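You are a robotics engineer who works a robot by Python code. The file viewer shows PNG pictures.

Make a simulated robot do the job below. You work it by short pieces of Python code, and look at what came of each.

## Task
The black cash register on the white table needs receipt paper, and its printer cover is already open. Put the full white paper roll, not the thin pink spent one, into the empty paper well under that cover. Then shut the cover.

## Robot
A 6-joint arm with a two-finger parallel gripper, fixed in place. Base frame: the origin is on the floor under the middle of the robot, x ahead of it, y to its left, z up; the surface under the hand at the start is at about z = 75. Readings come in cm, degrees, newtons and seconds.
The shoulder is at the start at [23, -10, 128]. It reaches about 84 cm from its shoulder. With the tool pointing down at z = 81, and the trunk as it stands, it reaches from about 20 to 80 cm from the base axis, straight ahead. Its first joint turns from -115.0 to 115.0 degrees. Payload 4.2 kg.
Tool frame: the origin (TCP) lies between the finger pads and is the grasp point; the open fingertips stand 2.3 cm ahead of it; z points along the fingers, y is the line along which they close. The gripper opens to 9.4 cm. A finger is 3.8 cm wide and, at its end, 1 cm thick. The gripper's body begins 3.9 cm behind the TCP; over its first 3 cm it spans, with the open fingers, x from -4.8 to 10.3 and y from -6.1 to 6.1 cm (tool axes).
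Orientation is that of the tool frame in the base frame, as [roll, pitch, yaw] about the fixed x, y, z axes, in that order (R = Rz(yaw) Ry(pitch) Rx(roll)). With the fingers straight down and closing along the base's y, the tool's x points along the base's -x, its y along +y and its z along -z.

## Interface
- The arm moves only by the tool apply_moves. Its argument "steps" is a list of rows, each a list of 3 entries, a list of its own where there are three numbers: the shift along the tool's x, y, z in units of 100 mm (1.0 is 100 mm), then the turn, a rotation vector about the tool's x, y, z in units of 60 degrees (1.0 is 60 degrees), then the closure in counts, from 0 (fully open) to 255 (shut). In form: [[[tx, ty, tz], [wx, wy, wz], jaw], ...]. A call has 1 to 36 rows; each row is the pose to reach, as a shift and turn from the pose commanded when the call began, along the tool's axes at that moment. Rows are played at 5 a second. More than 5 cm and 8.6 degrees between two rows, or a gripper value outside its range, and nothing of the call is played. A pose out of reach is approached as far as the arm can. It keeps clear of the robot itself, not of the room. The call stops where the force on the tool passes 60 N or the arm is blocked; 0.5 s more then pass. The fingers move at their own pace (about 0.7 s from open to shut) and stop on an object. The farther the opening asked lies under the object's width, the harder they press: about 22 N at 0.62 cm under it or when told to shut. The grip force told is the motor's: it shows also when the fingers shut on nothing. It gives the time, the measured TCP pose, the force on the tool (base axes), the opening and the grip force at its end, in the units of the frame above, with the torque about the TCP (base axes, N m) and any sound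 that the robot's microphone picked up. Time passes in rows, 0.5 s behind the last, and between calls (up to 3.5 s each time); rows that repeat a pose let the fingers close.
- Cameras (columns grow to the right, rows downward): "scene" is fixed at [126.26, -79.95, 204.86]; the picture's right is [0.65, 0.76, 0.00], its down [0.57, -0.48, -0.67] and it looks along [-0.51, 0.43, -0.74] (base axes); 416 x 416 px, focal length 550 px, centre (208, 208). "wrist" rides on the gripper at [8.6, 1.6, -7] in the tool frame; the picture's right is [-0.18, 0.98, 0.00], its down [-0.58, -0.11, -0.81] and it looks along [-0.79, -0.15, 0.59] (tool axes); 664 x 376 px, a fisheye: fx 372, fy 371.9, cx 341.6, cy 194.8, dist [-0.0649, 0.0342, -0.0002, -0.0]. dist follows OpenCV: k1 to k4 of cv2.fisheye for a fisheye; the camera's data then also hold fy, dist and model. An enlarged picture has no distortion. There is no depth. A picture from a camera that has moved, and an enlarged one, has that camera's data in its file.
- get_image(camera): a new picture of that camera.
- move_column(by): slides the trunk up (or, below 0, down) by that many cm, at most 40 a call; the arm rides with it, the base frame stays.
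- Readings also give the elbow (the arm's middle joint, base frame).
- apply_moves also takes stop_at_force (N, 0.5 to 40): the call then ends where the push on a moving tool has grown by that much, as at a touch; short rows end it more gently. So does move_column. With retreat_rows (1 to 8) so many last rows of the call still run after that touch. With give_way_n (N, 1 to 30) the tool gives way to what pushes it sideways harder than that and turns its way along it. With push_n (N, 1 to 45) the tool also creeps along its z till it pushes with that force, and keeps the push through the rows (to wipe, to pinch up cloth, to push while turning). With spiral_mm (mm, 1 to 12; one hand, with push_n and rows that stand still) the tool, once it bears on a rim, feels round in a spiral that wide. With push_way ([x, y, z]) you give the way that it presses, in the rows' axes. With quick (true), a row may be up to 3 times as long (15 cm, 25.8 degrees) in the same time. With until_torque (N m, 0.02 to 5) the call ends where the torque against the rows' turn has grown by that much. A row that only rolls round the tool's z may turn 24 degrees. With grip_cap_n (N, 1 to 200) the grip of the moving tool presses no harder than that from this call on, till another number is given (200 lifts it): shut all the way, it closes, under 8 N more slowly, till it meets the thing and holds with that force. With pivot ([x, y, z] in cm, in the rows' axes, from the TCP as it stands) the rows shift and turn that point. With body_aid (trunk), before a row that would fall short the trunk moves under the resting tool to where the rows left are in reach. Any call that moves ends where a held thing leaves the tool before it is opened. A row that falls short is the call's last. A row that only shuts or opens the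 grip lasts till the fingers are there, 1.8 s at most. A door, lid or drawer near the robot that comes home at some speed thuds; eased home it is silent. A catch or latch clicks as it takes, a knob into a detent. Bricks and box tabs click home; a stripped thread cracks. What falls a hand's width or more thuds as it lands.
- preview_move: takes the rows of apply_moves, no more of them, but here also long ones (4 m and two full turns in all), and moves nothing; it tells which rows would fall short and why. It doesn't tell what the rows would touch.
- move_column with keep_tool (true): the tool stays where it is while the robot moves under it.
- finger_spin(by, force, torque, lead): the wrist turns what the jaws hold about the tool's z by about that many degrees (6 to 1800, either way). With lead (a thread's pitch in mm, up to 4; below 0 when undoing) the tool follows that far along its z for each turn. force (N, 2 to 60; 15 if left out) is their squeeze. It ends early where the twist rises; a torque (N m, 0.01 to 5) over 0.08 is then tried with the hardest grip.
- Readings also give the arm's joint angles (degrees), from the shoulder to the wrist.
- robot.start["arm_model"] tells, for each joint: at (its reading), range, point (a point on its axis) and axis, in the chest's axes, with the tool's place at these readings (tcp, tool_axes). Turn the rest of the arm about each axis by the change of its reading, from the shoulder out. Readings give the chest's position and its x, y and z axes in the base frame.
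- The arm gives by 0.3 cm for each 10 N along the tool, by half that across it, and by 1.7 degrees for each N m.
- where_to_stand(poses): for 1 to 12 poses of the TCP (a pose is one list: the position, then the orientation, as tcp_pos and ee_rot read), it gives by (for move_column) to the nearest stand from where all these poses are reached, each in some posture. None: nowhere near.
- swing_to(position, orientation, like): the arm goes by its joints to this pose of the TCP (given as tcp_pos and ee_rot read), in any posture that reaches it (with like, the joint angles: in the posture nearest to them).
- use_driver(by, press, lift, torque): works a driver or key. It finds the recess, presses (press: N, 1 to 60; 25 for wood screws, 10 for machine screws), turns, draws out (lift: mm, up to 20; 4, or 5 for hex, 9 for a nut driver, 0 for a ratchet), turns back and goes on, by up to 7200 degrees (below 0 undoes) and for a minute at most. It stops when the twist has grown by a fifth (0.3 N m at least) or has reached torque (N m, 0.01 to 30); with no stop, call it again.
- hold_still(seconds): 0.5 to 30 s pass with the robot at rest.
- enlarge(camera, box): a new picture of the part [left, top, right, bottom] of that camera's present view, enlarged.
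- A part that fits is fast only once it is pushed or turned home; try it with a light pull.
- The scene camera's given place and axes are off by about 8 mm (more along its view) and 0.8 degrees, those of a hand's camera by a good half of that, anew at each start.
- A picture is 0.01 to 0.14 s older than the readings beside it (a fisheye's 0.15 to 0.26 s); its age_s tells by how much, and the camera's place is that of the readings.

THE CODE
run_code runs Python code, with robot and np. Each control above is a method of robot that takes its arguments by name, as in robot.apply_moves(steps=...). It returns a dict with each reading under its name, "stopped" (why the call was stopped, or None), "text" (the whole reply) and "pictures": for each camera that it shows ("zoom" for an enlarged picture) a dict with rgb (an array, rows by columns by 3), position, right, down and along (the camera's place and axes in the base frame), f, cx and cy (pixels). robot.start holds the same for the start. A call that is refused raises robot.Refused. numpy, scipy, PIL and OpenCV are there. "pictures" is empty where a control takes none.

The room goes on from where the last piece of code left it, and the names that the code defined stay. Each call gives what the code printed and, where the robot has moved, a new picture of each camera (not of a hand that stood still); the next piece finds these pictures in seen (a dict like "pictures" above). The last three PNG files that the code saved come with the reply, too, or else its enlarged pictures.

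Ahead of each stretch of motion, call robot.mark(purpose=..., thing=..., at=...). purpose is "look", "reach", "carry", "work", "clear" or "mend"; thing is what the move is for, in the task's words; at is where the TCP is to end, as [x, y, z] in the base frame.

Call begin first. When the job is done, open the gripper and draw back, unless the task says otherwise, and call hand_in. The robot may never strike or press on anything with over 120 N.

Request:
begin()

```text
The code runs in /workdir/runs/start0.
time: 0.0
tcp_pos: [50.0, 4.95, 136.41]
ee_rot: [-180.0, 0.0, 180.0]
ft_force: [-0.9, -0.1, -1.3]
wrist_torque: [0.02, 0.02, -0.01]
gripper_width: 9.4
grip_force: 0.0
joint angles: [-29.1, -4.3, 0.0, 118.0, 0.0, 66.3, 29.0]
elbow: [23.68, -9.55, 162.99]
trunk travel left (down, up): [-87.5, 11.5]
chest position: [22.94, -0.13, 127.95]
chest axes: [[1.0, 0.0, 0.0], [0.0, 1.0, 0.0], [0.0, 0.0, 1.0]]
at 0 s; pictures: scene, wrist
```

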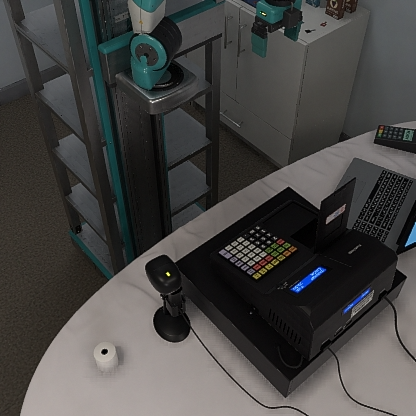

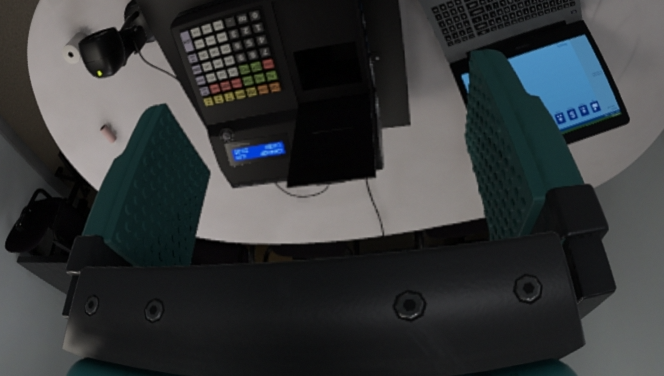

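```python
print(robot.start.keys())
print(robot.start['arm_model'])
for k,p in robot.start['pictures'].items():
    print(k,{a:b for a,b in p.items() if a!='rgb'})
from PIL import Image
r=robot.enlarge(camera='scene',box=[240,160,380,300]); z1=r['pictures']['zoom']; print(r['text']); print({a:b for a,b in z1.items() if a!='rgb'}, z1['rgb'].shape)
r=robot.enlarge(camera='scene',box=[70,320,140,390]); z2=r['pictures']['zoom']
r=robot.enlarge(camera='wrist',box=[240,20,420,200]); z3=r['pictures']['zoom']
```

```text
dict_keys(['stopped', 'text', 'time', 'tcp_pos', 'ee_rot', 'ft_force', 'wrist_torque', 'gripper_width', 'grip_force', 'joint angles', 'elbow', 'trunk travel left (down, up)', 'chest position', 'chest axes', 'pictures', 'arm_model'])
{'at': [-29.06, -4.29, 0.0, 117.99, 0.02, 66.3, 29.03], 'range': [[-112.0, 112.0], [-18.0, 155.0], [0.0, 0.0], [2.0, 147.0], [-84.0, 84.0], [-115.0, 115.0], [-172.0, 172.0]], 'point': [[0.0, -9.99, -9.99], [-0.01, -9.99, 0.01], [-0.69, -10.38, 10.47], [0.89, -9.5, 35.16], [20.91, 1.63, 29.1], [27.0, 5.01, 26.04], [27.0, 5.01, 19.04]], 'axis': [[0.0, 0.0, -1.0], [-0.4857, 0.8741, -0.0001], [0.0, 0.0, 0.0], [-0.4857, 0.8741, -0.0001], [-0.3512, -0.1952, -0.9157], [-0.4854, 0.8743, -0.0002], [0.0002, -0.0001, -1.0]], 'slides': [False, False, False, False, False, False, False], 'tcp': [27.0, 5.01, 8.34], 'tool_axes': [[-1.0, -0.0002, -0.0002], [-0.0002, 1.0, -0.0001], [0.0002, -0.0001, -1.0]]}
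scene {'position': array([126.26, -79.95, 204.86]), 'right': array([0.6473, 0.7622, 0.    ]), 'down': array([ 0.5679, -0.4823, -0.667 ]), 'along': array([-0.5084,  0.4318, -0.745 ]), 'f': 549.7, 'cx': 208.0, 'cy': 208.0, 'age_s': 0.123}
wrist {'position': array([ 41.42,   6.67, 143.32]), 'right': array([0.1831, 0.9831, 0.0017]), 'down': array([ 0.5812, -0.1097,  0.8063]), 'along': array([ 0.7929, -0.1467, -0.5913]), 'f': 372.0, 'cx': 341.6, 'cy': 194.8, 'fy': 371.9, 'dist': array([-0.0649,  0.0342, -0.0002, -0.    ]), 'model': 'fisheye', 'age_s': 0.184}
2.97 times; it has an f, cx and cy of its own
{'position': array([126.26, -79.95, 204.86]), 'right': array([0.6473, 0.7622, 0.    ]), 'down': array([ 0.5679, -0.4823, -0.667 ]), 'along': array([-0.5084,  0.4318, -0.745 ]), 'f': 1633.4, 'cx': -95.1, 'cy': 142.6, 'age_s': 0.123} (416, 416, 3)
at 0 s; pictures: 002_zoom.png, 003_zoom.png, 004_zoom.png
```

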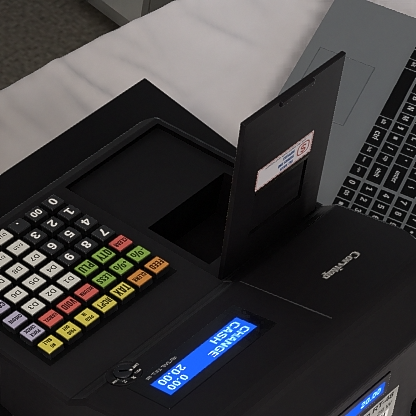

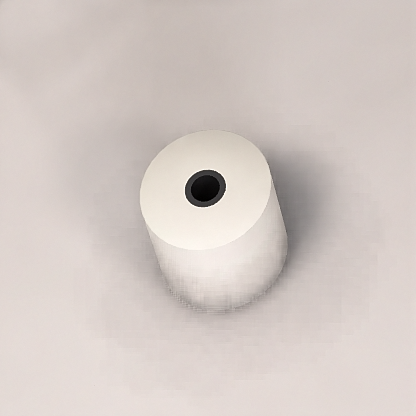

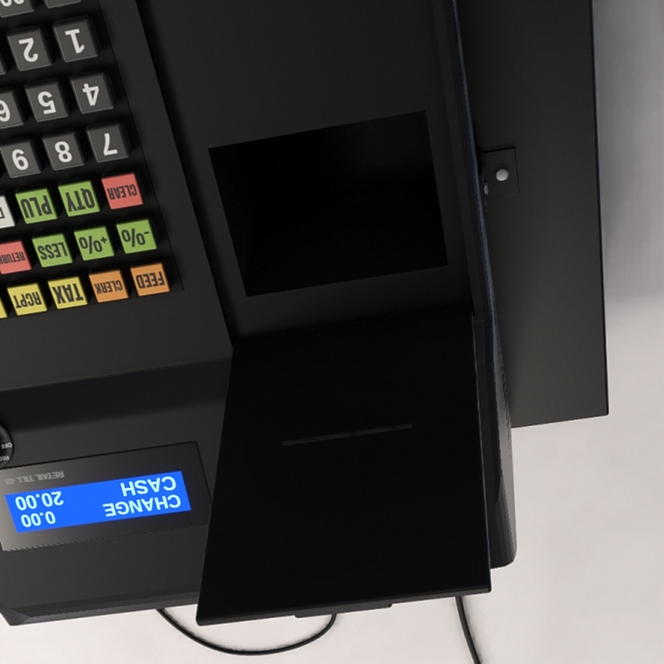

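```python
import cv2
def meta(p): return {a:b for a,b in p.items() if a!='rgb'}
print(meta(z2)); print(meta(z3))
def save(p,name,gamma=0.45,scale=2):
    im=(255*(p['rgb']/255.)**gamma).astype(np.uint8)
    im=cv2.resize(im,None,fx=scale,fy=scale,interpolation=cv2.INTER_CUBIC)
    Image.fromarray(im).save(name)
def zoom(cam,box):
    return robot.enlarge(camera=cam,box=box)['pictures']['zoom']
z4=zoom('scene',[255,170,365,280]); print(meta(z4))
save(z4,'a.png',0.45,2.5)
save(z3,'b.png',0.45,1.5)
z5=zoom('wrist',[30,0,190,160]); print(meta(z5))
save(z5,'c.png',0.8,1.5)
```

```text
{'position': array([126.26, -79.95, 204.86]), 'right': array([0.6473, 0.7622, 0.    ]), 'down': array([ 0.5679, -0.4823, -0.667 ]), 'along': array([-0.5084,  0.4318, -0.745 ]), 'f': 3266.7, 'cx': 820.1, 'cy': -665.6, 'age_s': 0.123}
{'position': array([ 41.42,   6.67, 143.32]), 'right': array([0.1831, 0.9831, 0.0017]), 'down': array([ 0.5812, -0.1097,  0.8063]), 'along': array([ 0.7929, -0.1467, -0.5913]), 'f': 1212.2, 'cx': 376.8, 'cy': 646.5, 'age_s': 0.184}
{'position': array([126.26, -79.95, 204.86]), 'right': array([0.6473, 0.7622, 0.    ]), 'down': array([ 0.5679, -0.4823, -0.667 ]), 'along': array([-0.5084,  0.4318, -0.745 ]), 'f': 2078.8, 'cx': -177.7, 'cy': 143.7, 'age_s': 0.123}
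{'position': array([ 41.42,   6.67, 143.32]), 'right': array([0.1831, 0.9831, 0.0017]), 'down': array([ 0.5812, -0.1097,  0.8063]), 'along': array([ 0.7929, -0.1467, -0.5913]), 'f': 706.7, 'cx': 973.6, 'cy': 671.9, 'age_s': 0.184}
at 0 s; pictures: a.png, b.png, c.png
```

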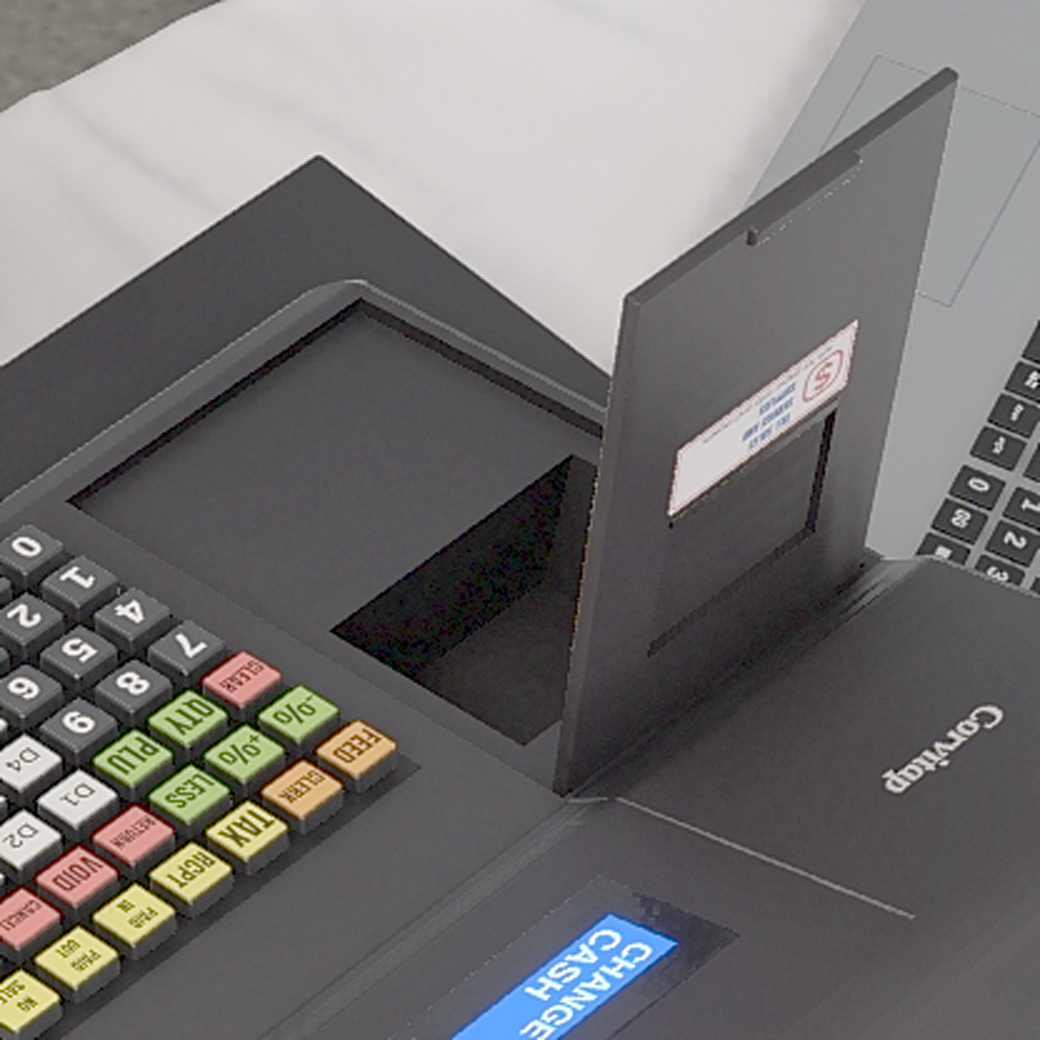

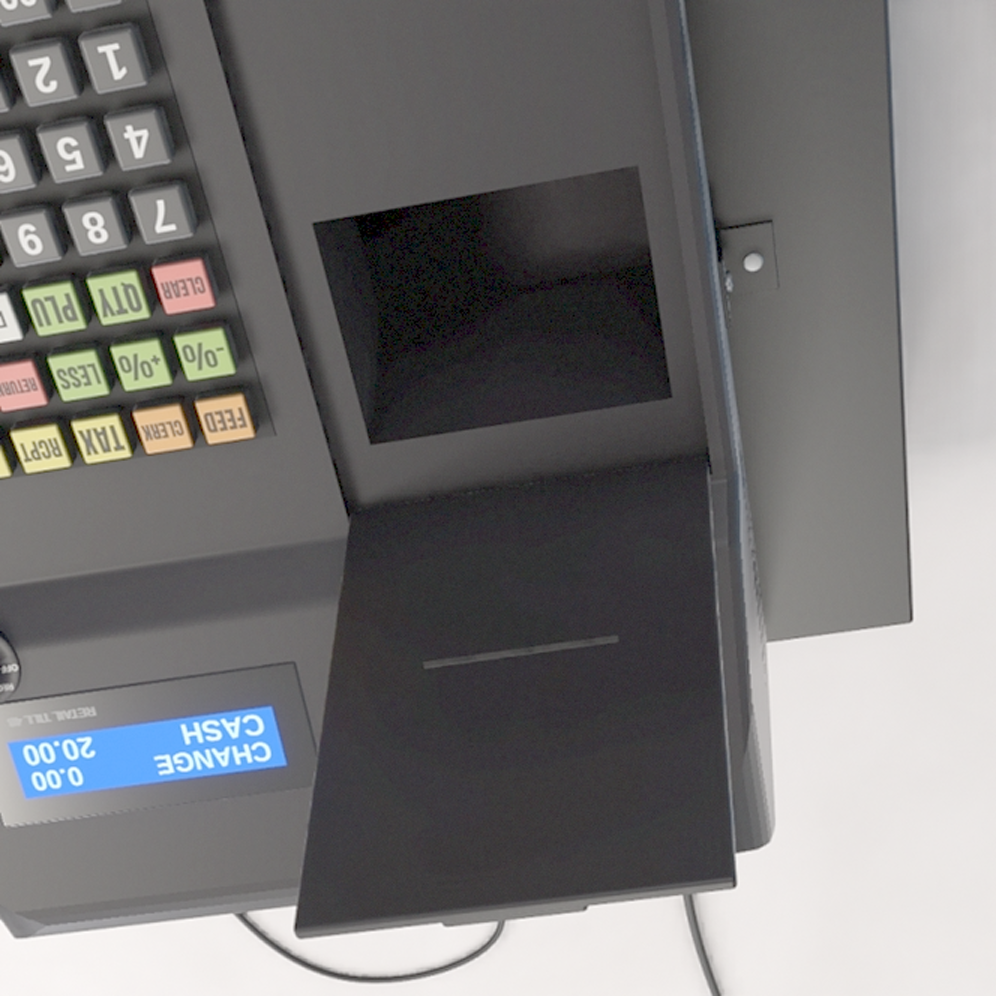

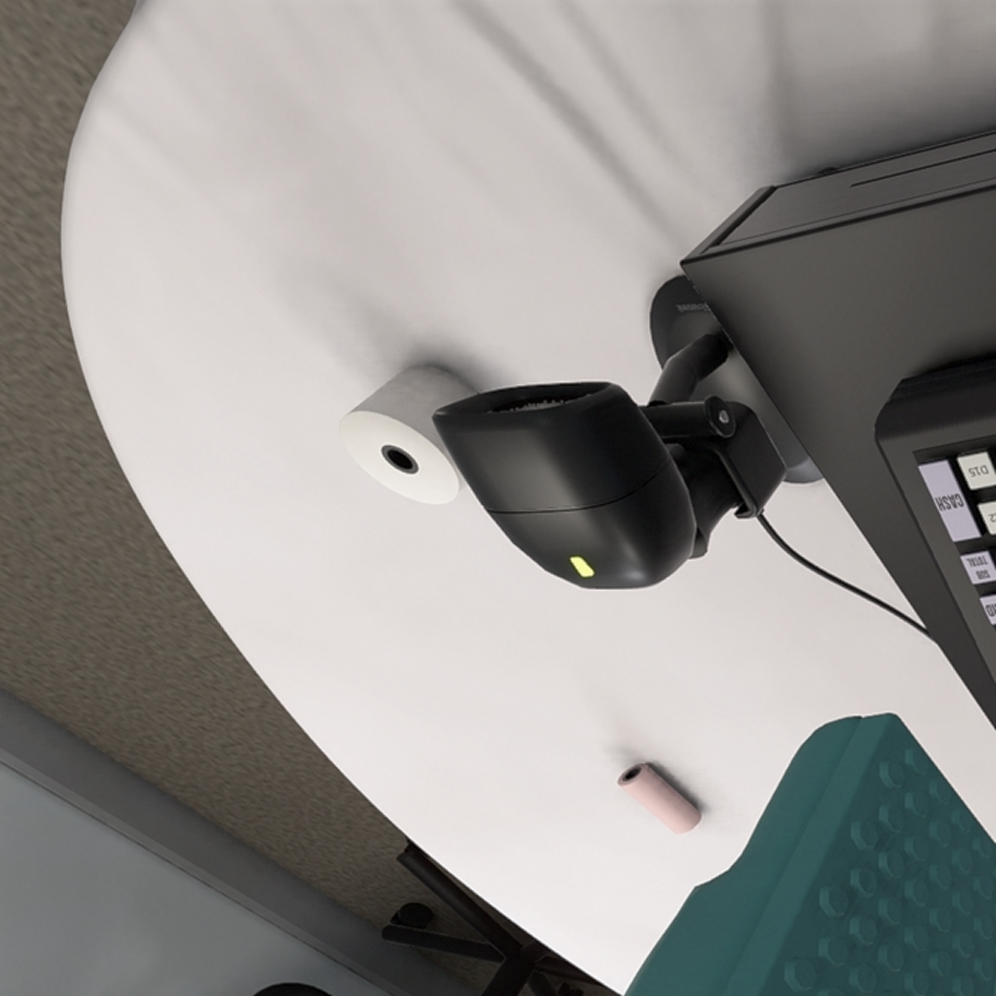

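```python
np.set_printoptions(precision=2,suppress=True,linewidth=150)
def ray(p,u,v,s=1):
    u=u/s; v=v/s
    if p.get('model')=='fisheye':
        K=np.array([[p['f'],0,p['cx']],[0,p['fy'],p['cy']],[0,0,1.]])
        x,y=cv2.fisheye.undistortPoints(np.array([[[u,v]]],float),K,np.array(p['dist'],float))[0,0]
    else:
        x=(u-p['cx'])/p['f']; y=(v-p['cy'])/p['f']
    d=np.array(p['along'])+x*np.array(p['right'])+y*np.array(p['down'])
    return np.array(p['position'],float),d/np.linalg.norm(d)
def tri(*rays):
    A=np.zeros((3,3));b=np.zeros(3)
    for o,d in rays:
        M=np.eye(3)-np.outer(d,d);A+=M;b+=M@o
    X=np.linalg.solve(A,b)
    return X,[round(float(np.linalg.norm(np.cross(X-o,d))),2) for o,d in rays]
def onz(r,z):
    o,d=r; return o+d*(z-o[2])/d[2]
pts={'wellFR':((331,631),(313,223)),'wellBR':((524,745),(370,444)),'wellFL':((571,455),(638,166)),
'covTR':((628,298),(297,935)),'covTL':((952,70),(736,886)),'hingeR':((556,793),(350,516)),
'CLEAR':((241,678),(182,286)),'FEED':((357,745),(224,417)),'7':((184,643),(159,214)),'1':((76,580),(110,62)),
'lcd1':((611,914),(271,706)),'lcd2':((677,944),(286,765))}
for k,(a,b) in pts.items():
    print(k,*tri(ray(z4,*a,2.5),ray(z3,*b,1.5)))
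print('roll',*tri(ray(z2,205,188),ray(z5,399,458,1.5)))
for z in (80,80.7,81,82):
    print(z,onz(ray(z2,205,188),z),onz(ray(z5,399,458,1.5),z), np.linalg.norm(onz(ray(z2,140,198),z)-onz(ray(z2,272,182),z)))
print('scanner led',*tri(ray(robot.start['pictures']['scene'],167.5,274),ray(z5,582,566,1.5)))
print('pink',onz(ray(z5,660,797,1.5),76))
```

```text
wellFR [70.93 -5.84 92.8 ] [0.75, 0.75]
wellBR [77.86 -5.88 94.47] [0.74, 0.74]
wellFL [70.95  4.04 92.73] [0.69, 0.69]
covTR [ 78.84  -7.07 113.72] [0.63, 0.63]
covTL [ 78.99   4.78 113.68] [0.6, 0.6]
hingeR [79.89 -7.06 95.39] [0.76, 0.76]
CLEAR [71.26 -9.91 94.41] [0.74, 0.74]
FEED [75.34 -9.87 95.4 ] [0.77, 0.77]
7 [69.16 -9.91 93.95] [0.73, 0.73]
1 [65.09 -9.95 92.96] [0.73, 0.73]
lcd1 [ 84.76 -11.08  98.75] [0.75, 0.75]
lcd2 [ 86.8  -11.12  99.66] [0.73, 0.73]
roll [ 60.81 -58.5   81.36] [0.74, 0.74]
80 [ 60.81 -57.91  80.  ] [ 60.71 -60.59  80.  ] 5.443299613208494
80.7 [ 61.18 -58.04  80.7 ] [ 60.5  -59.85  80.7 ] 5.412782956719261
81 [ 61.33 -58.09  81.  ] [ 60.41 -59.53  81.  ] 5.3997043896524435
82 [ 61.86 -58.27  82.  ] [ 60.1  -58.47  82.  ] 5.356109166096391
scanner led [ 61.81 -38.65  96.83] [0.62, 0.62]
pink [ 89.61 -70.86  76.  ]
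at 0 s; pictures: none, as the robot has not moved
```

```python
z6=zoom('scene',[240,0,310,70]); save(z6,'a.png',0.6,2.4)
z7=zoom('wrist',[285,30,375,105]); print(meta(z7),z7['rgb'].shape)
im=cv2.GaussianBlur(z7['rgb'].astype(np.float32).mean(2),(0,0),2.5)
Image.fromarray(cv2.resize((np.clip(im/18,0,1)**0.7*255).astype(np.uint8),None,fx=1.5,fy=1.5)).save('b.png')
z8=zoom('scene',[270,195,340,265]); print(meta(z8))
im=cv2.GaussianBlur(z8['rgb'].astype(np.float32).mean(2),(0,0),1.2)
Image.fromarray(cv2.resize((np.clip(im/25,0,1)**0.7*255).astype(np.uint8),None,fx=2.4,fy=2.4)).save('c.png')
```

```text
{'position': array([ 41.42,   6.67, 143.32]), 'right': array([0.18, 0.98, 0.  ]), 'down': array([ 0.58, -0.11,  0.81]), 'along': array([ 0.79, -0.15, -0.59]), 'f': 2477.0, 'cx': 417.1, 'cy': 1239.9, 'age_s': 0.184} (664, 664, 3)
{'position': array([126.26, -79.95, 204.86]), 'right': array([0.65, 0.76, 0.  ]), 'down': array([ 0.57, -0.48, -0.67]), 'along': array([-0.51,  0.43, -0.74]), 'f': 3266.7, 'cx': -368.5, 'cy': 77.3, 'age_s': 0.123}
at 0 s; pictures: a.png, b.png, c.png
```

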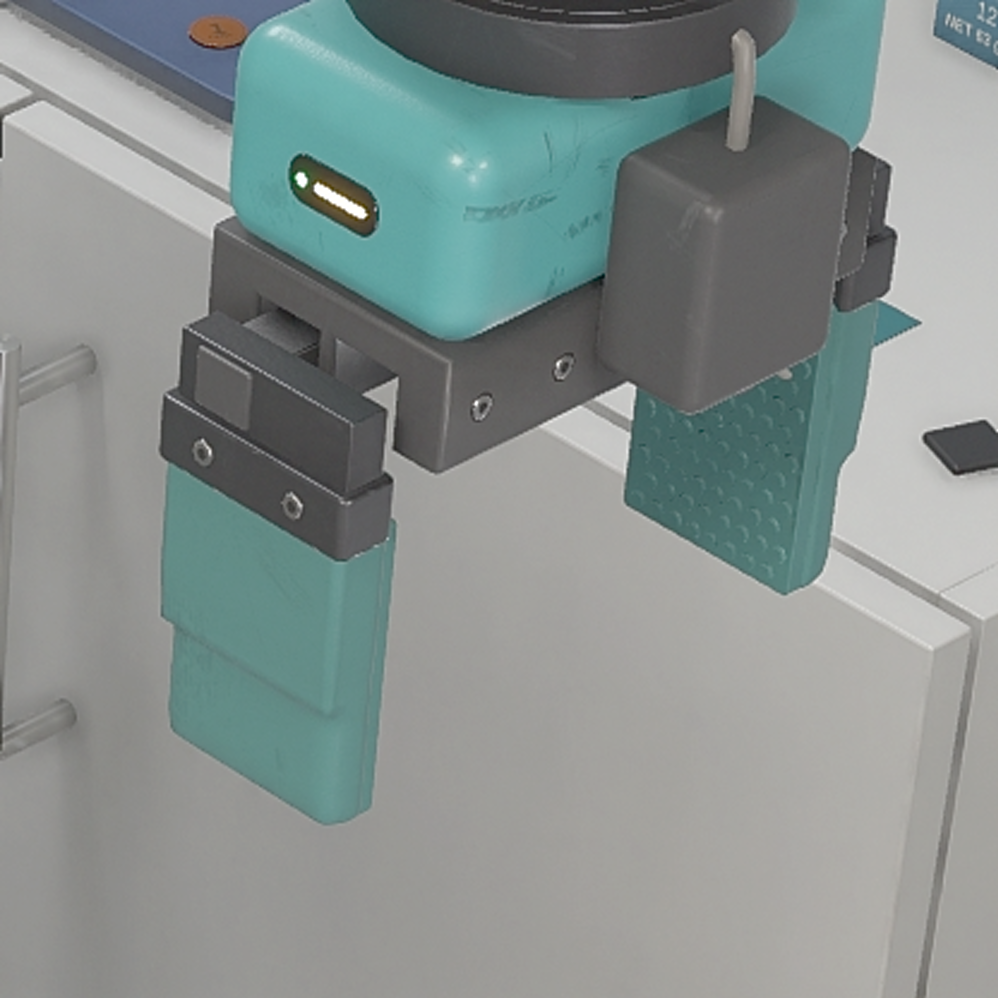

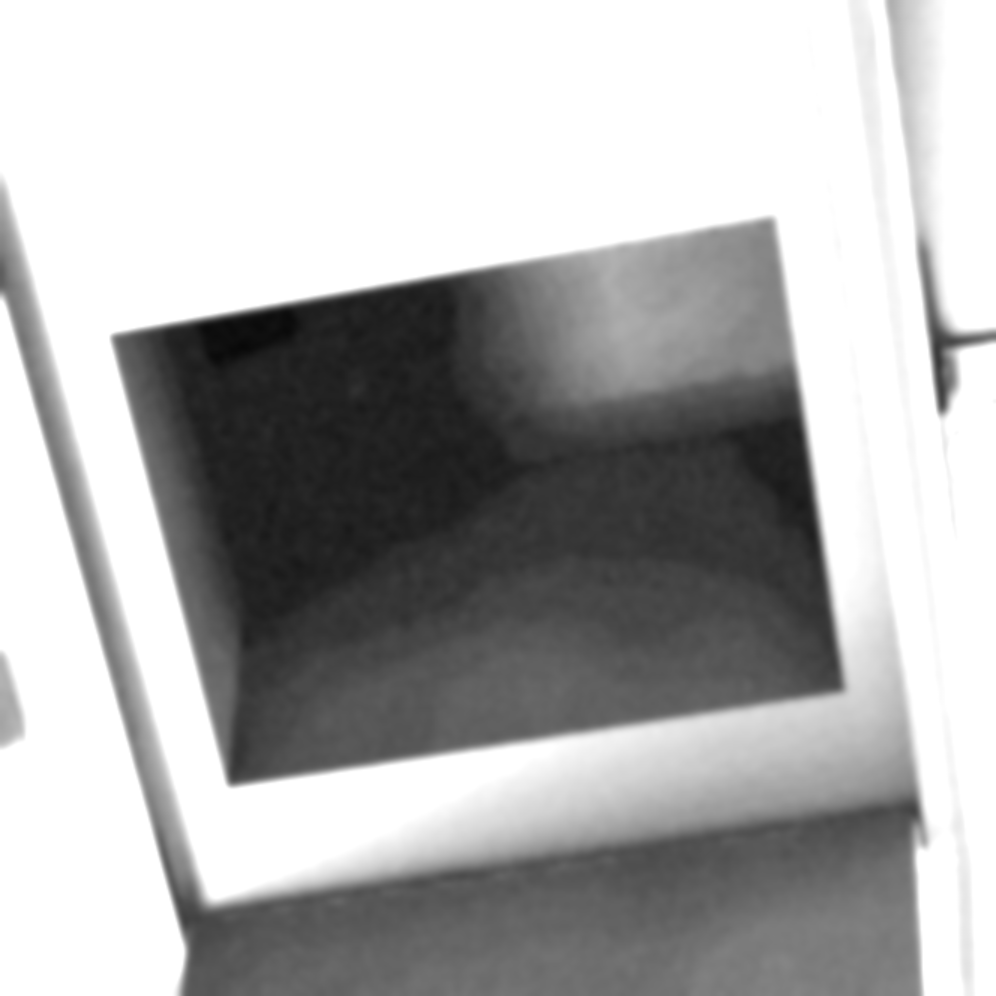

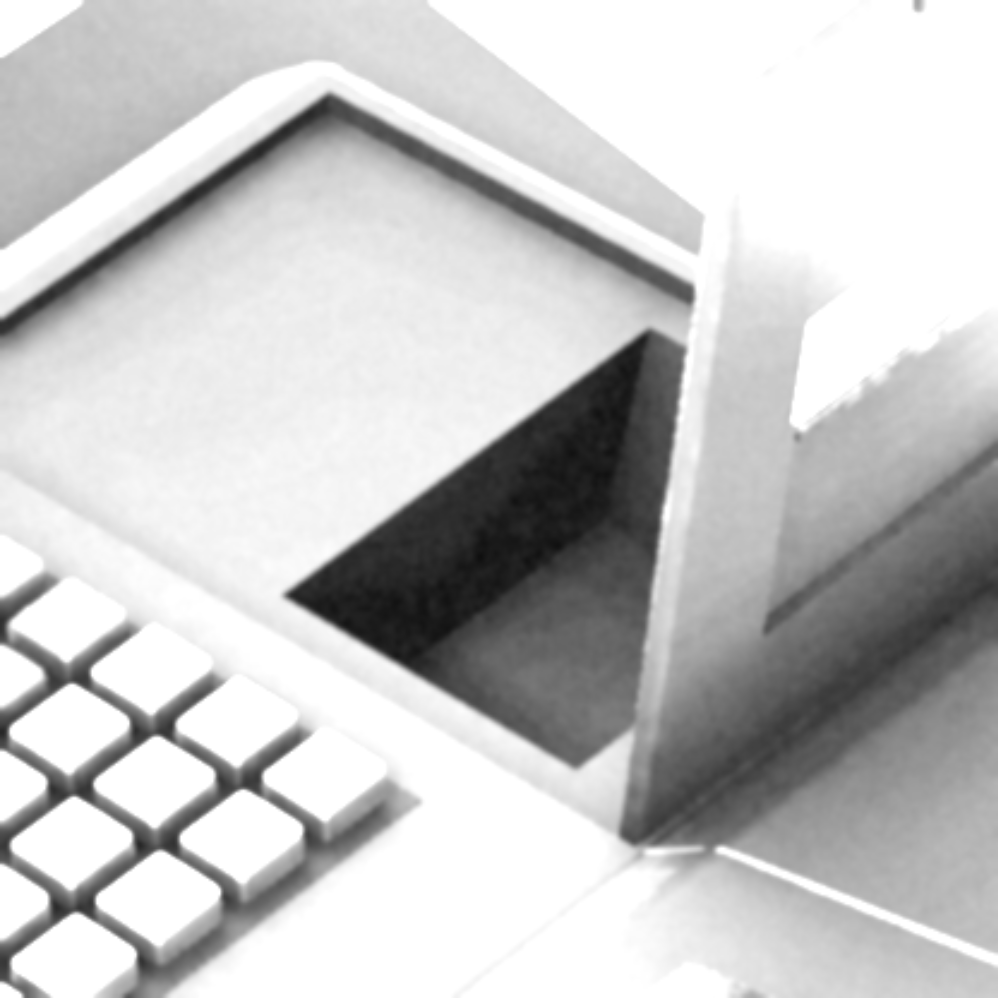

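```python
from scipy.spatial.transform import Rotation as Rot, Slerp
from scipy.optimize import least_squares
S0=robot.start['pictures']['scene']; W0=robot.start['pictures']['wrist']
for uv in [(20,414),(30,380),(50,343),(75,313),(105,283),(140,255),(200,216),(270,175)]:
    print('edge',onz(ray(S0,*uv),75))
for uv in [(153,322),(172,343),(190,325)]: print('scanbase',onz(ray(S0,*uv),75.5))
for uv in [(145,267),(163,255),(181,278),(166,293)]: print('scanhead',onz(ray(S0,*uv),95))
for uv in [(176,262),(289,187),(289,381),(407,277)]: print('drawer',onz(ray(S0,*uv),85))
AM=robot.start['arm_model']
def fk(q,cz):
    q=np.asarray(q,float); R=np.eye(3); t=np.zeros(3); P=[]
    for i in range(7):
        a=np.array(AM['axis'][i]); p=np.array(AM['point'][i])
        P.append(R@p+t)
        if np.linalg.norm(a)<.5: continue
        Ri=Rot.from_rotvec(a/np.linalg.norm(a)*np.radians(q[i]-AM['at'][i])).as_matrix()
        t=t+R@(p-Ri@p); R=R@Ri
    c=np.array([22.94,-0.13,cz])
    return R@np.array(AM['tcp'])+t+c, R@np.array(AM['tool_axes']).T, np.array(P)+c
idx=[0,1,3,4,5,6]; lo=np.array(AM['range'])[idx,0]; hi=np.array(AM['range'])[idx,1]
def ik(p,R,cz,q0):
    def f(x):
        q=np.zeros(7);q[idx]=x
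        pp,RR,_=fk(q,cz)
        return np.r_[pp-p,20*Rot.from_matrix(RR@R.T).as_rotvec()]
    s=least_squares(f,np.clip(np.array(q0,float)[idx],lo+.01,hi-.01),bounds=(lo,hi))
    q=np.zeros(7);q[idx]=s.x
    return q,np.linalg.norm(s.fun)
def ori(phi,th):
    # phi: azimuth of the camera side; th>0: fingers point toward phi (camera up)
    u=np.array([np.cos(np.radians(phi)),np.sin(np.radians(phi)),0]);Z=np.array([0,0,1.]);t=np.radians(th)
    z=u*np.sin(t)-Z*np.cos(t); x=u*np.cos(t)+Z*np.sin(t)
    return np.c_[x,np.cross(z,x),z]
def ikall(p,R,cz):
    out=[]
    for q0 in ([55,60,0,60,60,60,-100],[55,60,0,60,-60,60,100],[55,60,0,60,60,-60,100],[55,60,0,60,-60,-60,-100],[55,60,0,60,0,60,0],[55,60,0,60,60,60,150],[55,60,0,60,-60,60,-150]):
        q,e=ik(np.array(p,float),R,cz,q0)
        if e<.05 and not any(np.abs(q-o).max()<1 for o in out): out.append(q)
    return out
for cz in (103,108,113):
    for phi in (-20,0,10,20):
        print(cz,phi,'pick',ikall([61,-58.5,79],ori(phi,60),cz),'lay',ikall([56,-55,79],ori(phi+20,-30),cz))
    print('well',ikall([74,-1,91],ori(180,-15),cz),ikall([70,-1,108],ori(180,-15),cz),ikall([82,-1,115],ori(180,-20),cz))
```

```text
edge [ 58.79 -81.21  75.  ]
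edge [ 52.69 -75.31  75.  ]
edge [ 46.96 -66.48  75.  ]
edge [ 43.42 -56.84  75.  ]
edge [ 40.48 -45.28  75.  ]
edge [ 38.84 -31.98  75.  ]
edge [38.58 -8.77 75.  ]
edge [39.78 20.76 75.  ]
scanbase [ 59.57 -42.53  75.5 ]
scanbase [ 67.71 -42.45  75.5 ]
scanbase [ 66.65 -35.59  75.5 ]
scanhead [ 56.08 -40.57  95.  ]
scanhead [ 56.01 -35.    95.  ]
scanhead [ 64.33 -35.88  95.  ]
scanhead [ 65.37 -41.22  95.  ]
drawer [ 53.76 -29.66  85.  ]
drawer [53.84 13.76 85.  ]
drawer [ 96.85 -30.71  85.  ]
drawer [96.93 13.65 85.  ]
103 -20 pick [array([ 67.24,  67.78,   0.  ,  88.15, -42.4 , -19.43, 134.7 ])] lay []
103 0 pick [array([ 71.55,  74.4 ,   0.  ,  71.91, -55.34,   2.83, 127.8 ])] lay [array([39.64, 73.09,  0.  , 56.85, 50.  , 55.72, 79.51])]
103 10 pick [array([ 72.69,  79.68,   0.  ,  59.06, -62.44,  14.3 , 129.71])] lay [array([39.51, 69.31,  0.  , 65.17, 44.18, 47.78, 77.6 ])]
103 20 pick [array([ 73.4 ,  91.34,   0.  ,  31.54, -75.22,  26.6 , 142.71])] lay [array([39.51, 66.31,  0.  , 71.98, 40.  , 40.12, 73.67])]
well [array([-11.64,  36.99,   0.  , 101.14,   3.36,  27.13,   9.72])] [array([-13.01,  17.43,   0.  ,  98.35,   5.14,  49.48,   8.67])] [array([-11.1 ,  34.25,   0.  ,  59.23,   9.53,  66.58,   1.69])]
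108 -20 pick [array([ 67.31,  75.26,   0.  ,  82.89, -43.  , -21.02, 133.05])] lay []
108 0 pick [array([ 71.55,  81.92,   0.  ,  65.67, -55.3 ,   2.1 , 126.75])] lay [array([37.98, 97.69,  0.  , 13.31, 81.57, 64.63, 45.14]), array([39.88, 79.3 ,  0.  , 53.14, 47.29, 53.95, 82.61])]
108 10 pick [array([ 72.69,  87.78,   0.  ,  51.05, -62.42,  14.26, 129.62])] lay [array([39.71, 75.58,  0.  , 61.68, 42.14, 45.66, 80.21])]
108 20 pick [] lay [array([39.67, 72.64,  0.  , 68.64, 38.44, 37.71, 75.98])]
well [array([-11.61,  42.72,   0.  , 101.82,   3.19,  20.74,  10.1 ])] [array([-12.88,  20.63,   0.  , 103.48,   4.39,  41.17,   9.56])] [array([-10.72,  34.4 ,   0.  ,  68.17,   6.81,  57.57,   4.33])]
113 -20 pick [array([ 67.34,  83.12,   0.  ,  75.92, -43.26, -21.66, 132.37])] lay []
113 0 pick [array([ 71.55,  90.35,   0.  ,  56.73, -55.31,   2.39, 127.17])] lay [array([ 38.31, 101.36,   0.  ,  14.95,  70.78,  63.22,  56.81]), array([39.9 , 87.23,  0.  , 45.5 , 46.99, 53.74, 82.95])]
113 10 pick [array([ 72.75,  98.36,   0.  ,  36.86, -63.32,  15.94, 132.94])] lay [array([39.79, 82.87,  0.  , 55.64, 41.29, 44.68, 81.33])]
113 20 pick [] lay [array([39.76, 79.75,  0.  , 63.25, 37.63, 36.32, 77.24])]
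well [array([-11.6 ,  49.02,   0.  , 101.19,   3.08,  15.07,  10.41])] [array([-12.8 ,  24.88,   0.  , 107.3 ,   3.92,  33.13,  10.23])] [array([-10.54,  36.01,   0.  ,  74.68,   5.52,  49.5 ,   5.71])]
at 0 s; pictures: none, as the robot has not moved
```

```python
def pose_of(r): return np.array(r['tcp_pos'],float),Rot.from_euler('xyz',r['ee_rot'],degrees=True).as_matrix()
views=[]
def tiles(r):
    T=[zoom('wrist',b) for b in ([60,0,260,200],[200,0,400,200],[340,0,540,200],[440,0,640,200],[190,110,350,270],[340,110,500,270])]
    views.append(dict(pose=pose_of(r),T=T)); return T
tiles(robot.start)
fL=zoom('wrist',[80,90,260,270]); fR=zoom('wrist',[420,40,620,240])
print(meta(fL),meta(fR))
save(fL,'a.png',0.6,1.5); save(fR,'b.png',0.6,1.5)
from scipy.interpolate import CubicSpline, RotationSpline
def path(keys,vmax=3.5,wmax=7.0,ease=True,nmin=2):
    # keys: list of (p,R); smooth path through them, sampled into rows
    P=np.array([k[0] for k in keys],float); Rs=Rot.from_matrix([k[1] for k in keys])
    d=[max(np.linalg.norm(P[i+1]-P[i])/vmax,np.degrees((Rs[i+1]*Rs[i].inv()).magnitude())/wmax,1e-3) for i in range(len(P)-1)]
    t=np.r_[0,np.cumsum(d)]
    cs=CubicSpline(t,P,bc_type='natural'); rs=Slerp(t,Rs)
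    tt=np.linspace(0,t[-1],600); pp=cs(tt); rr=rs(tt)
    ds=np.maximum(np.linalg.norm(np.diff(pp,axis=0),axis=1)/vmax,np.degrees((rr[1:]*rr[:-1].inv()).magnitude())/wmax)+1e-9
    s=np.r_[0,np.cumsum(ds)]
    n=max(nmin,int(np.ceil(s[-1])))
    while True:
        w=np.ones(n)
        if ease: w=np.minimum(1,np.minimum(np.arange(1,n+1),np.arange(n,0,-1))/3.)
        if w.sum()>=s[-1]: break
        n+=1
    ti=np.clip(np.interp(np.cumsum(w)/w.sum()*s[-1],s,tt),0,t[-1])
    return [(cs(x),rs(x).as_matrix()) for x in ti]
def rows(poses,jaw,base):
    p0,R0=base
    J=np.broadcast_to(jaw,(len(poses),))
    return [[(R0.T@(p-p0)/10).tolist(),(np.degrees(Rot.from_matrix(R0.T@R).as_rotvec())/60).tolist(),int(round(j))] for (p,R),j in zip(poses,J)]
boxes={'table':([38,-90,70],[130,80,75]),'scanner':([55,-44,75],[69,-33,98]),'drawer':([53,-31,75],[98,15,85.5]),'reg':([58,-27,75],[95,7,95]),'cover':([78,-8,95],[81,5.5,114])}
hp=np.array([[x,y,z] for x in(-1.9,1.9) for y in(-5.8,5.8) for z in(2.3,-1)]+[[x,y,z] for x in(-2.5,2.5) for y in(-6.1,6.1) for z in(-3.9,-9)]+[[x,y,z] for x in(-4.8,10.5) for y in(-2.5,4) for z in(-3.9,-10)])
def dist(P,b):
    return np.linalg.norm(np.maximum(0,np.maximum(np.array(b[0])-P,P-np.array(b[1]))),axis=1).min()
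def check(poses,cz,q,every=2):
    for i,(p,R) in enumerate(poses):
        q,e=ik(p,R,cz,q); J=fk(q,cz)[2]
        arm=np.vstack([np.linspace(J[a],J[b],8) for a,b in((1,3),(3,4),(4,5),(5,6))])
        H=hp@R.T+p
        if i%every==0 or i==len(poses)-1: print(i,p,q.round(0),round(e,2),{k:(round(dist(H,b),1),round(dist(arm,b)-5,1)) for k,b in boxes.items() if min(dist(H,b),dist(arm,b)-5)<9})
    return q
Rp=ori(0,60); pre=np.array([61,-58.5,79])-Rp[:,2]*10
keys=[(np.array([50,4.95,116.4]),ori(180,0)),(np.array([54,-28,112]),ori(100,10)),(np.array([52,-53,100]),ori(35,38)),(pre,Rp)]
P1=path(keys,4.2,7.8); print(len(P1))
q=check(P1,108,robot.start['joint angles'])
```

```text
{'position': array([ 41.42,   6.67, 143.32]), 'right': array([0.18, 0.98, 0.  ]), 'down': array([ 0.58, -0.11,  0.81]), 'along': array([ 0.79, -0.15, -0.59]), 'f': 960.1, 'cx': 878.7, 'cy': 384.2, 'age_s': 0.184} {'position': array([ 41.42,   6.67, 143.32]), 'right': array([0.18, 0.98, 0.  ]), 'down': array([ 0.58, -0.11,  0.81]), 'along': array([ 0.79, -0.15, -0.59]), 'f': 783.9, 'cx': -169.3, 'cy': 501.5, 'age_s': 0.184}
Traceback (most recent call last):
  File "code6", line 11, in <module>
    from scipy.interpolate import CubicSpline, RotationSpline
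at 0 s; pictures: a.png, b.png
```

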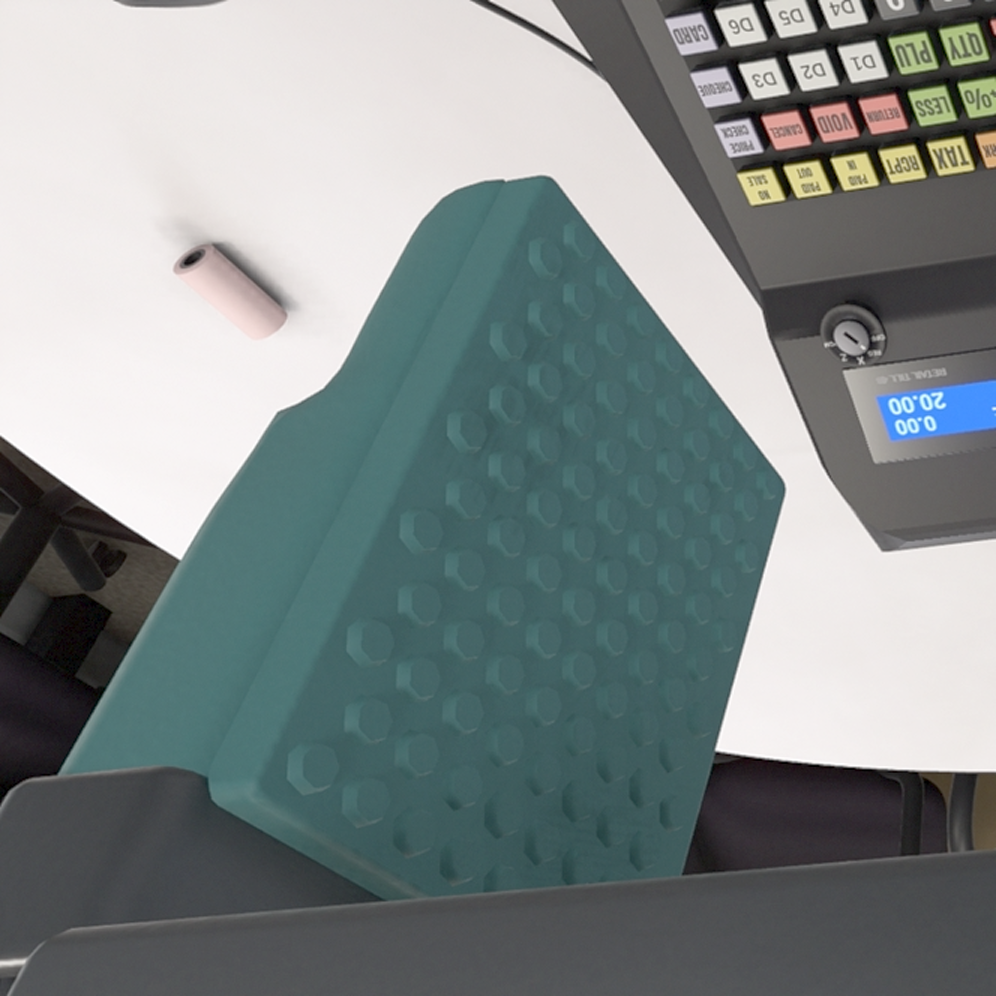

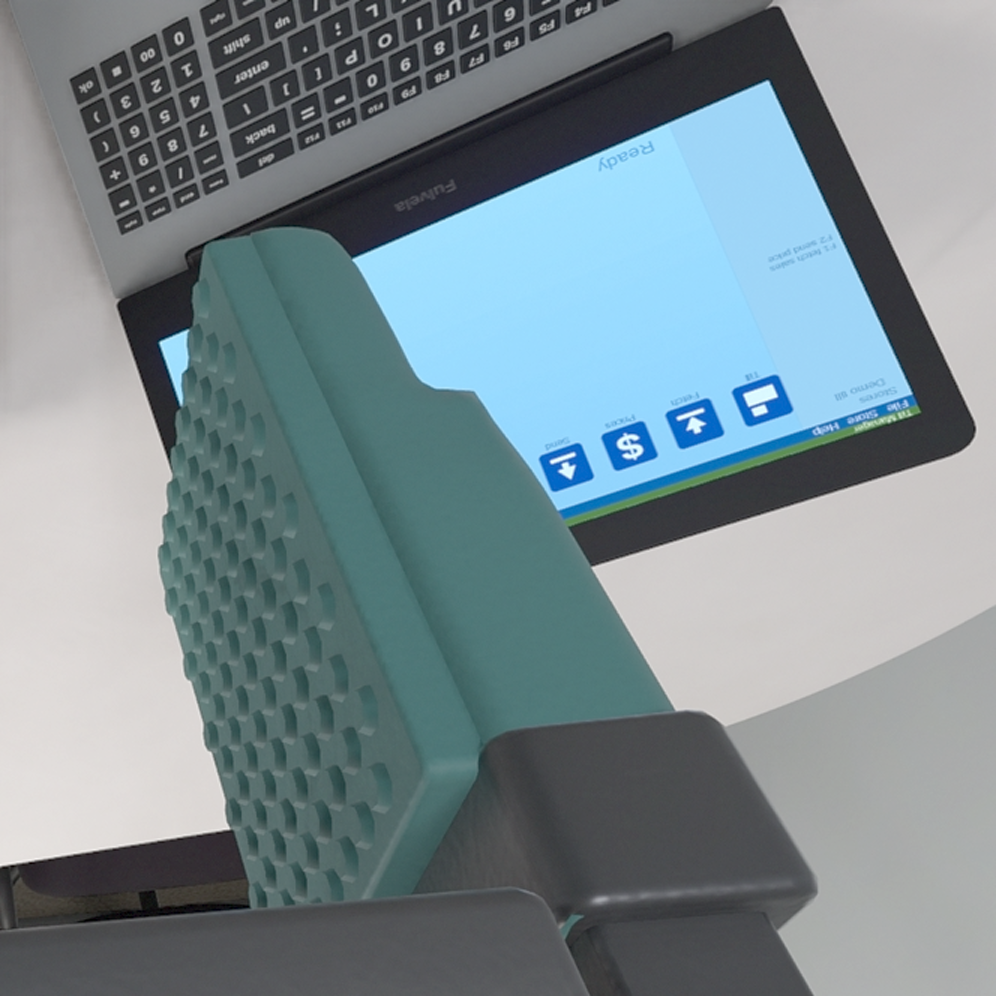

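```python
from scipy.interpolate import CubicSpline
def path(keys,vmax=3.5,wmax=7.0,ease=True,nmin=2):
    P=np.array([k[0] for k in keys],float); Rs=Rot.from_matrix([k[1] for k in keys])
    d=[max(np.linalg.norm(P[i+1]-P[i])/vmax,np.degrees((Rs[i+1]*Rs[i].inv()).magnitude())/wmax,1e-3) for i in range(len(P)-1)]
    t=np.r_[0,np.cumsum(d)]
    cs=CubicSpline(t,P,bc_type='natural'); rs=Slerp(t,Rs)
    tt=np.linspace(0,t[-1],600); pp=cs(tt); rr=rs(tt)
    ds=np.maximum(np.linalg.norm(np.diff(pp,axis=0),axis=1)/vmax,np.degrees((rr[1:]*rr[:-1].inv()).magnitude())/wmax)+1e-9
    s=np.r_[0,np.cumsum(ds)]
    n=max(nmin,int(np.ceil(s[-1])))
    while True:
        w=np.ones(n)
        if ease: w=np.minimum(1,np.minimum(np.arange(1,n+1),np.arange(n,0,-1))/3.)
        if w.sum()>=s[-1]: break
        n+=1
    ti=np.clip(np.interp(np.cumsum(w)/w.sum()*s[-1],s,tt),0,t[-1])
    return [(cs(x),rs(x).as_matrix()) for x in ti]
def rows(poses,jaw,base):
    p0,R0=base
    J=np.broadcast_to(jaw,(len(poses),))
    return [[(R0.T@(p-p0)/10).tolist(),(np.degrees(Rot.from_matrix(R0.T@R).as_rotvec())/60).tolist(),int(round(j))] for (p,R),j in zip(poses,J)]
boxes={'table':([38,-90,70],[130,80,75]),'scanner':([55,-44,75],[69,-33,98]),'drawer':([53,-31,75],[98,15,85.5]),'reg':([58,-27,75],[95,7,95]),'cover':([78,-8,95],[81,5.5,114])}
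hp=np.array([[x,y,z] for x in(-1.9,1.9) for y in(-5.8,5.8) for z in(2.3,-1)]+[[x,y,z] for x in(-2.5,2.5) for y in(-6.1,6.1) for z in(-3.9,-9)]+[[x,y,z] for x in(-4.8,10.5) for y in(-2.5,4) for z in(-3.9,-10)])
def dist(P,b):
    return np.linalg.norm(np.maximum(0,np.maximum(np.array(b[0])-P,P-np.array(b[1]))),axis=1).min()
def check(poses,cz,q,every=2):
    for i,(p,R) in enumerate(poses):
        q,e=ik(p,R,cz,q); J=fk(q,cz)[2]
        arm=np.vstack([np.linspace(J[a],J[b],8) for a,b in((1,3),(3,4),(4,5),(5,6))])
        H=hp@R.T+p
        if i%every==0 or i==len(poses)-1: print(i,p,q.round(0),round(e,2),{k:(round(float(dist(H,b)),1),round(float(dist(arm,b))-5,1)) for k,b in boxes.items() if min(dist(H,b),dist(arm,b)-5)<9})
    return q
Rp=ori(0,60); pre=np.array([61,-58.5,79])-Rp[:,2]*10
keys=[(np.array([50,4.95,116.4]),ori(180,0)),(np.array([54,-28,112]),ori(100,10)),(np.array([51,-53,100]),ori(35,38)),(pre,Rp)]
P1=path(keys,4.2,7.8); print(len(P1))
q=check(P1,108,robot.start['joint angles'])
p0,R0=pose_of(robot.start)
def totool(r,x,pose):
    o,d=r; o=pose[1].T@(o-pose[0]); d=pose[1].T@d; return o+d*(x-o[0])/d[0]
for P,uv,x in [(fL,(552,177),1.9),(fL,(785,490),-1.9),(fL,(250,812),1.9),(fL,(277,413),1.9),(fR,(206,241),1.9),(fR,(421,770),1.9),(fR,(474,391),1.9),(fR,(815,885),2)]:
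    print(totool(ray(P,*uv,1.5),x,(p0,R0)))
```

```text
27
0 [ 50.21   3.92 116.3 ] [-27.  -5.   0. 118.  -1.  66.  30.] 0.0 {}
2 [ 51.26  -1.26 115.77] [-15.  -5.   0. 120.  -5.  66.  34.] 0.0 {}
4 [ 52.4   -7.48 115.08] [ -1.  -5.   0. 121.  -8.  66.  39.] 0.0 {}
6 [ 53.33 -13.74 114.31] [ 12.  -2.   0. 119. -11.  66.  44.] 0.0 {}
8 [ 53.91 -20.04 113.4 ] [ 24.   3.   0. 116. -14.  66.  49.] 0.0 {}
10 [ 54.05 -26.41 112.3 ] [ 34.   8.   0. 112. -16.  66.  56.] 0.0 {}
12 [ 53.65 -32.85 110.96] [ 47.  15.   0. 106. -28.  65.  68.] 0.0 {}
14 [ 52.88 -39.11 109.21] [ 58.  24.   0.  99. -41.  63.  82.] 0.0 {'scanner': (8.8, 16.5)}
16 [ 51.99 -44.88 106.8 ] [ 67.  33.   0.  91. -52.  60.  96.] 0.0 {'scanner': (7.7, 14.8)}
18 [ 51.27 -49.81 103.51] [ 73.  42.   0.  84. -59.  55. 109.] 0.0 {'scanner': (7.4, 14.2)}
20 [ 50.99 -53.58  99.11] [ 77.  50.   0.  80. -60.  46. 117.] 0.0 {'scanner': (5.6, 13.9)}
22 [ 51.28 -56.09  93.55] [ 79.  57.   0.  82. -59.  31. 117.] 0.0 {'scanner': (6.3, 13.6)}
24 [ 51.95 -57.79  87.26] [ 81.  66.   0.  82. -59.  14. 117.] 0.0 {'scanner': (7.7, 13.9)}
26 [ 52.34 -58.5   84.  ] [ 81.  72.   0.  81. -59.   6. 118.] 0.0 {'table': (6.2, 9.3), 'scanner': (8.7, 13.8)}
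[ 1.9  -6.27  3.29]
[-1.9  -5.93  2.81]
[ 1.9  -6.22 -2.82]
[ 1.9  -7.77  0.77]
[1.9  4.84 3.37]
[ 1.9   4.78 -2.65]
[1.9  6.27 0.78]
[ 2.    6.44 -3.71]
at 0 s; pictures: none, as the robot has not moved
```

```python
robot.mark(purpose='reach',thing='full white paper roll',at=[61,-58.5,79])
r=robot.move_column(by=-20); print(r['text'])
T=tiles(r)
w1=zoom('wrist',[250,50,420,220]); save(w1,'a.png',0.45,1.5); print(meta(w1))
```

```text
time: 3.0
tcp_pos: [49.96, 4.97, 116.43]
ee_rot: [-180.0, 0.0, 180.0]
ft_force: [0.0, -0.2, -0.1]
wrist_torque: [0.03, -0.03, -0.01]
gripper_width: 9.4
grip_force: 0.0
joint angles: [-29.0, -4.3, 0.0, 117.8, 0.0, 66.5, 29.0]
elbow: [23.76, -9.52, 143.11]
trunk travel left (down, up): [-67.5, 31.5]
chest position: [23.04, 0.04, 107.9]
chest axes: [[1.0, 0.0, 0.0], [0.0, 1.0, 0.0], [0.0, 0.0, 1.0]]
{'position': array([ 41.48,   6.72, 123.4 ]), 'right': array([ 0.18,  0.98, -0.  ]), 'down': array([ 0.58, -0.11,  0.81]), 'along': array([ 0.79, -0.15, -0.59]), 'f': 1334.2, 'cx': 358.7, 'cy': 569.4, 'age_s': 0.175}
at 3 s; pictures: scene, wrist, a.png
```

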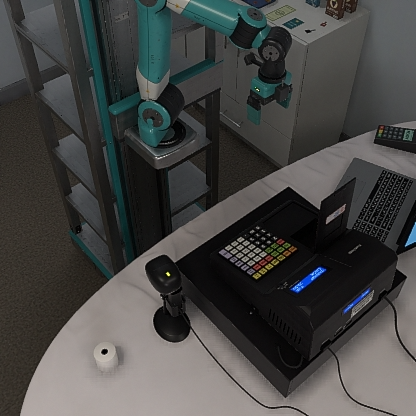

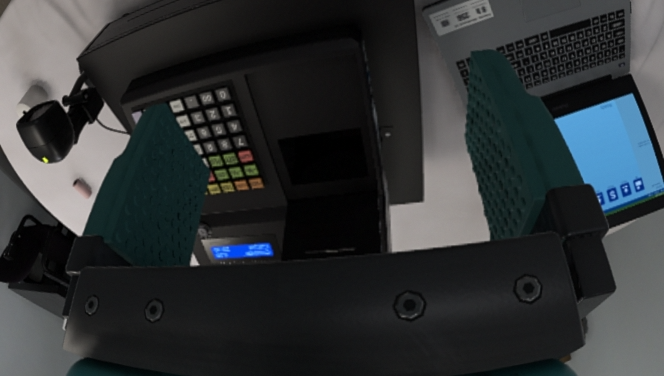

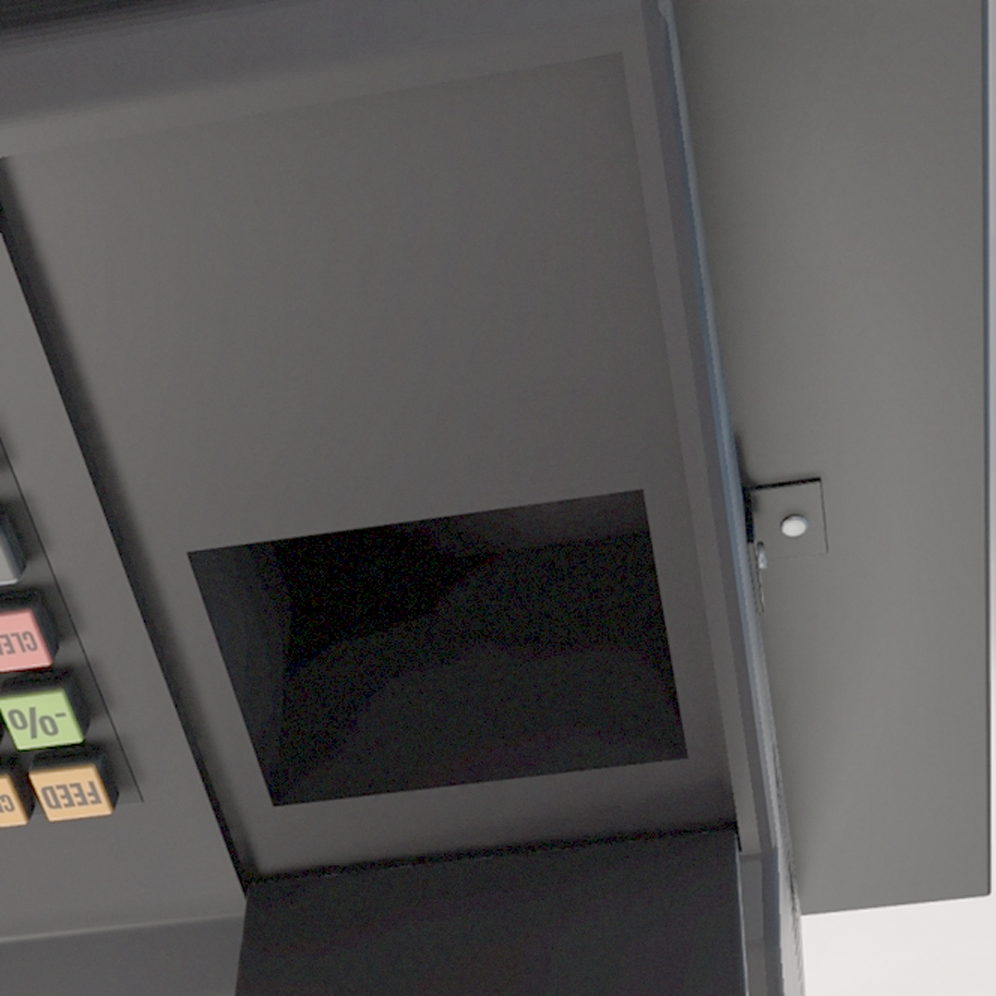

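```python
r1=r
g1=zoom('scene',[235,60,305,130]); save(g1,'a.png',0.6,2.4); print(meta(g1))
for k,(a,b) in {'FR':((313,223),(188,553)),'FL':((638,166),(643,490)),'BR':((370,444),(273,806)),'BL':((672,397),(688,758)),'CLEAR':((182,286),(8,638)),'FEED':((224,417),(71,793)),'screw':((752,261),(794,525))}.items():
    print(k,*tri(ray(z3,*a,1.5),ray(w1,*b,1.5)))
w1r=zoom('wrist',[0,60,110,210]); save(w1r,'b.png',0.8,1.5)
keys[0]=pose_of(r1); P1=path(keys,4.2,7.8)
print(robot.preview_move(steps=rows(P1,0,keys[0]))['text'])
```

```text
{'position': array([126.26, -79.95, 204.86]), 'right': array([0.65, 0.76, 0.  ]), 'down': array([ 0.57, -0.48, -0.67]), 'along': array([-0.51,  0.43, -0.74]), 'f': 3266.7, 'cx': -160.5, 'cy': 879.5, 'age_s': 0.114}
FR [70.51 -6.39 92.58] [0.03, 0.03]
FL [70.56  3.53 92.49] [0.02, 0.02]
BR [77.52 -6.45 94.14] [0.03, 0.03]
BL [77.55  3.53 94.12] [0.03, 0.03]
CLEAR [ 71.07 -10.56  93.85] [0.06, 0.06]
FEED [ 74.92 -10.41  95.18] [0.06, 0.06]
screw [78.24  6.51 86.36] [0.02, 0.02]
every row is in reach
at 3 s; pictures: scene, wrist, a.png, b.png
```

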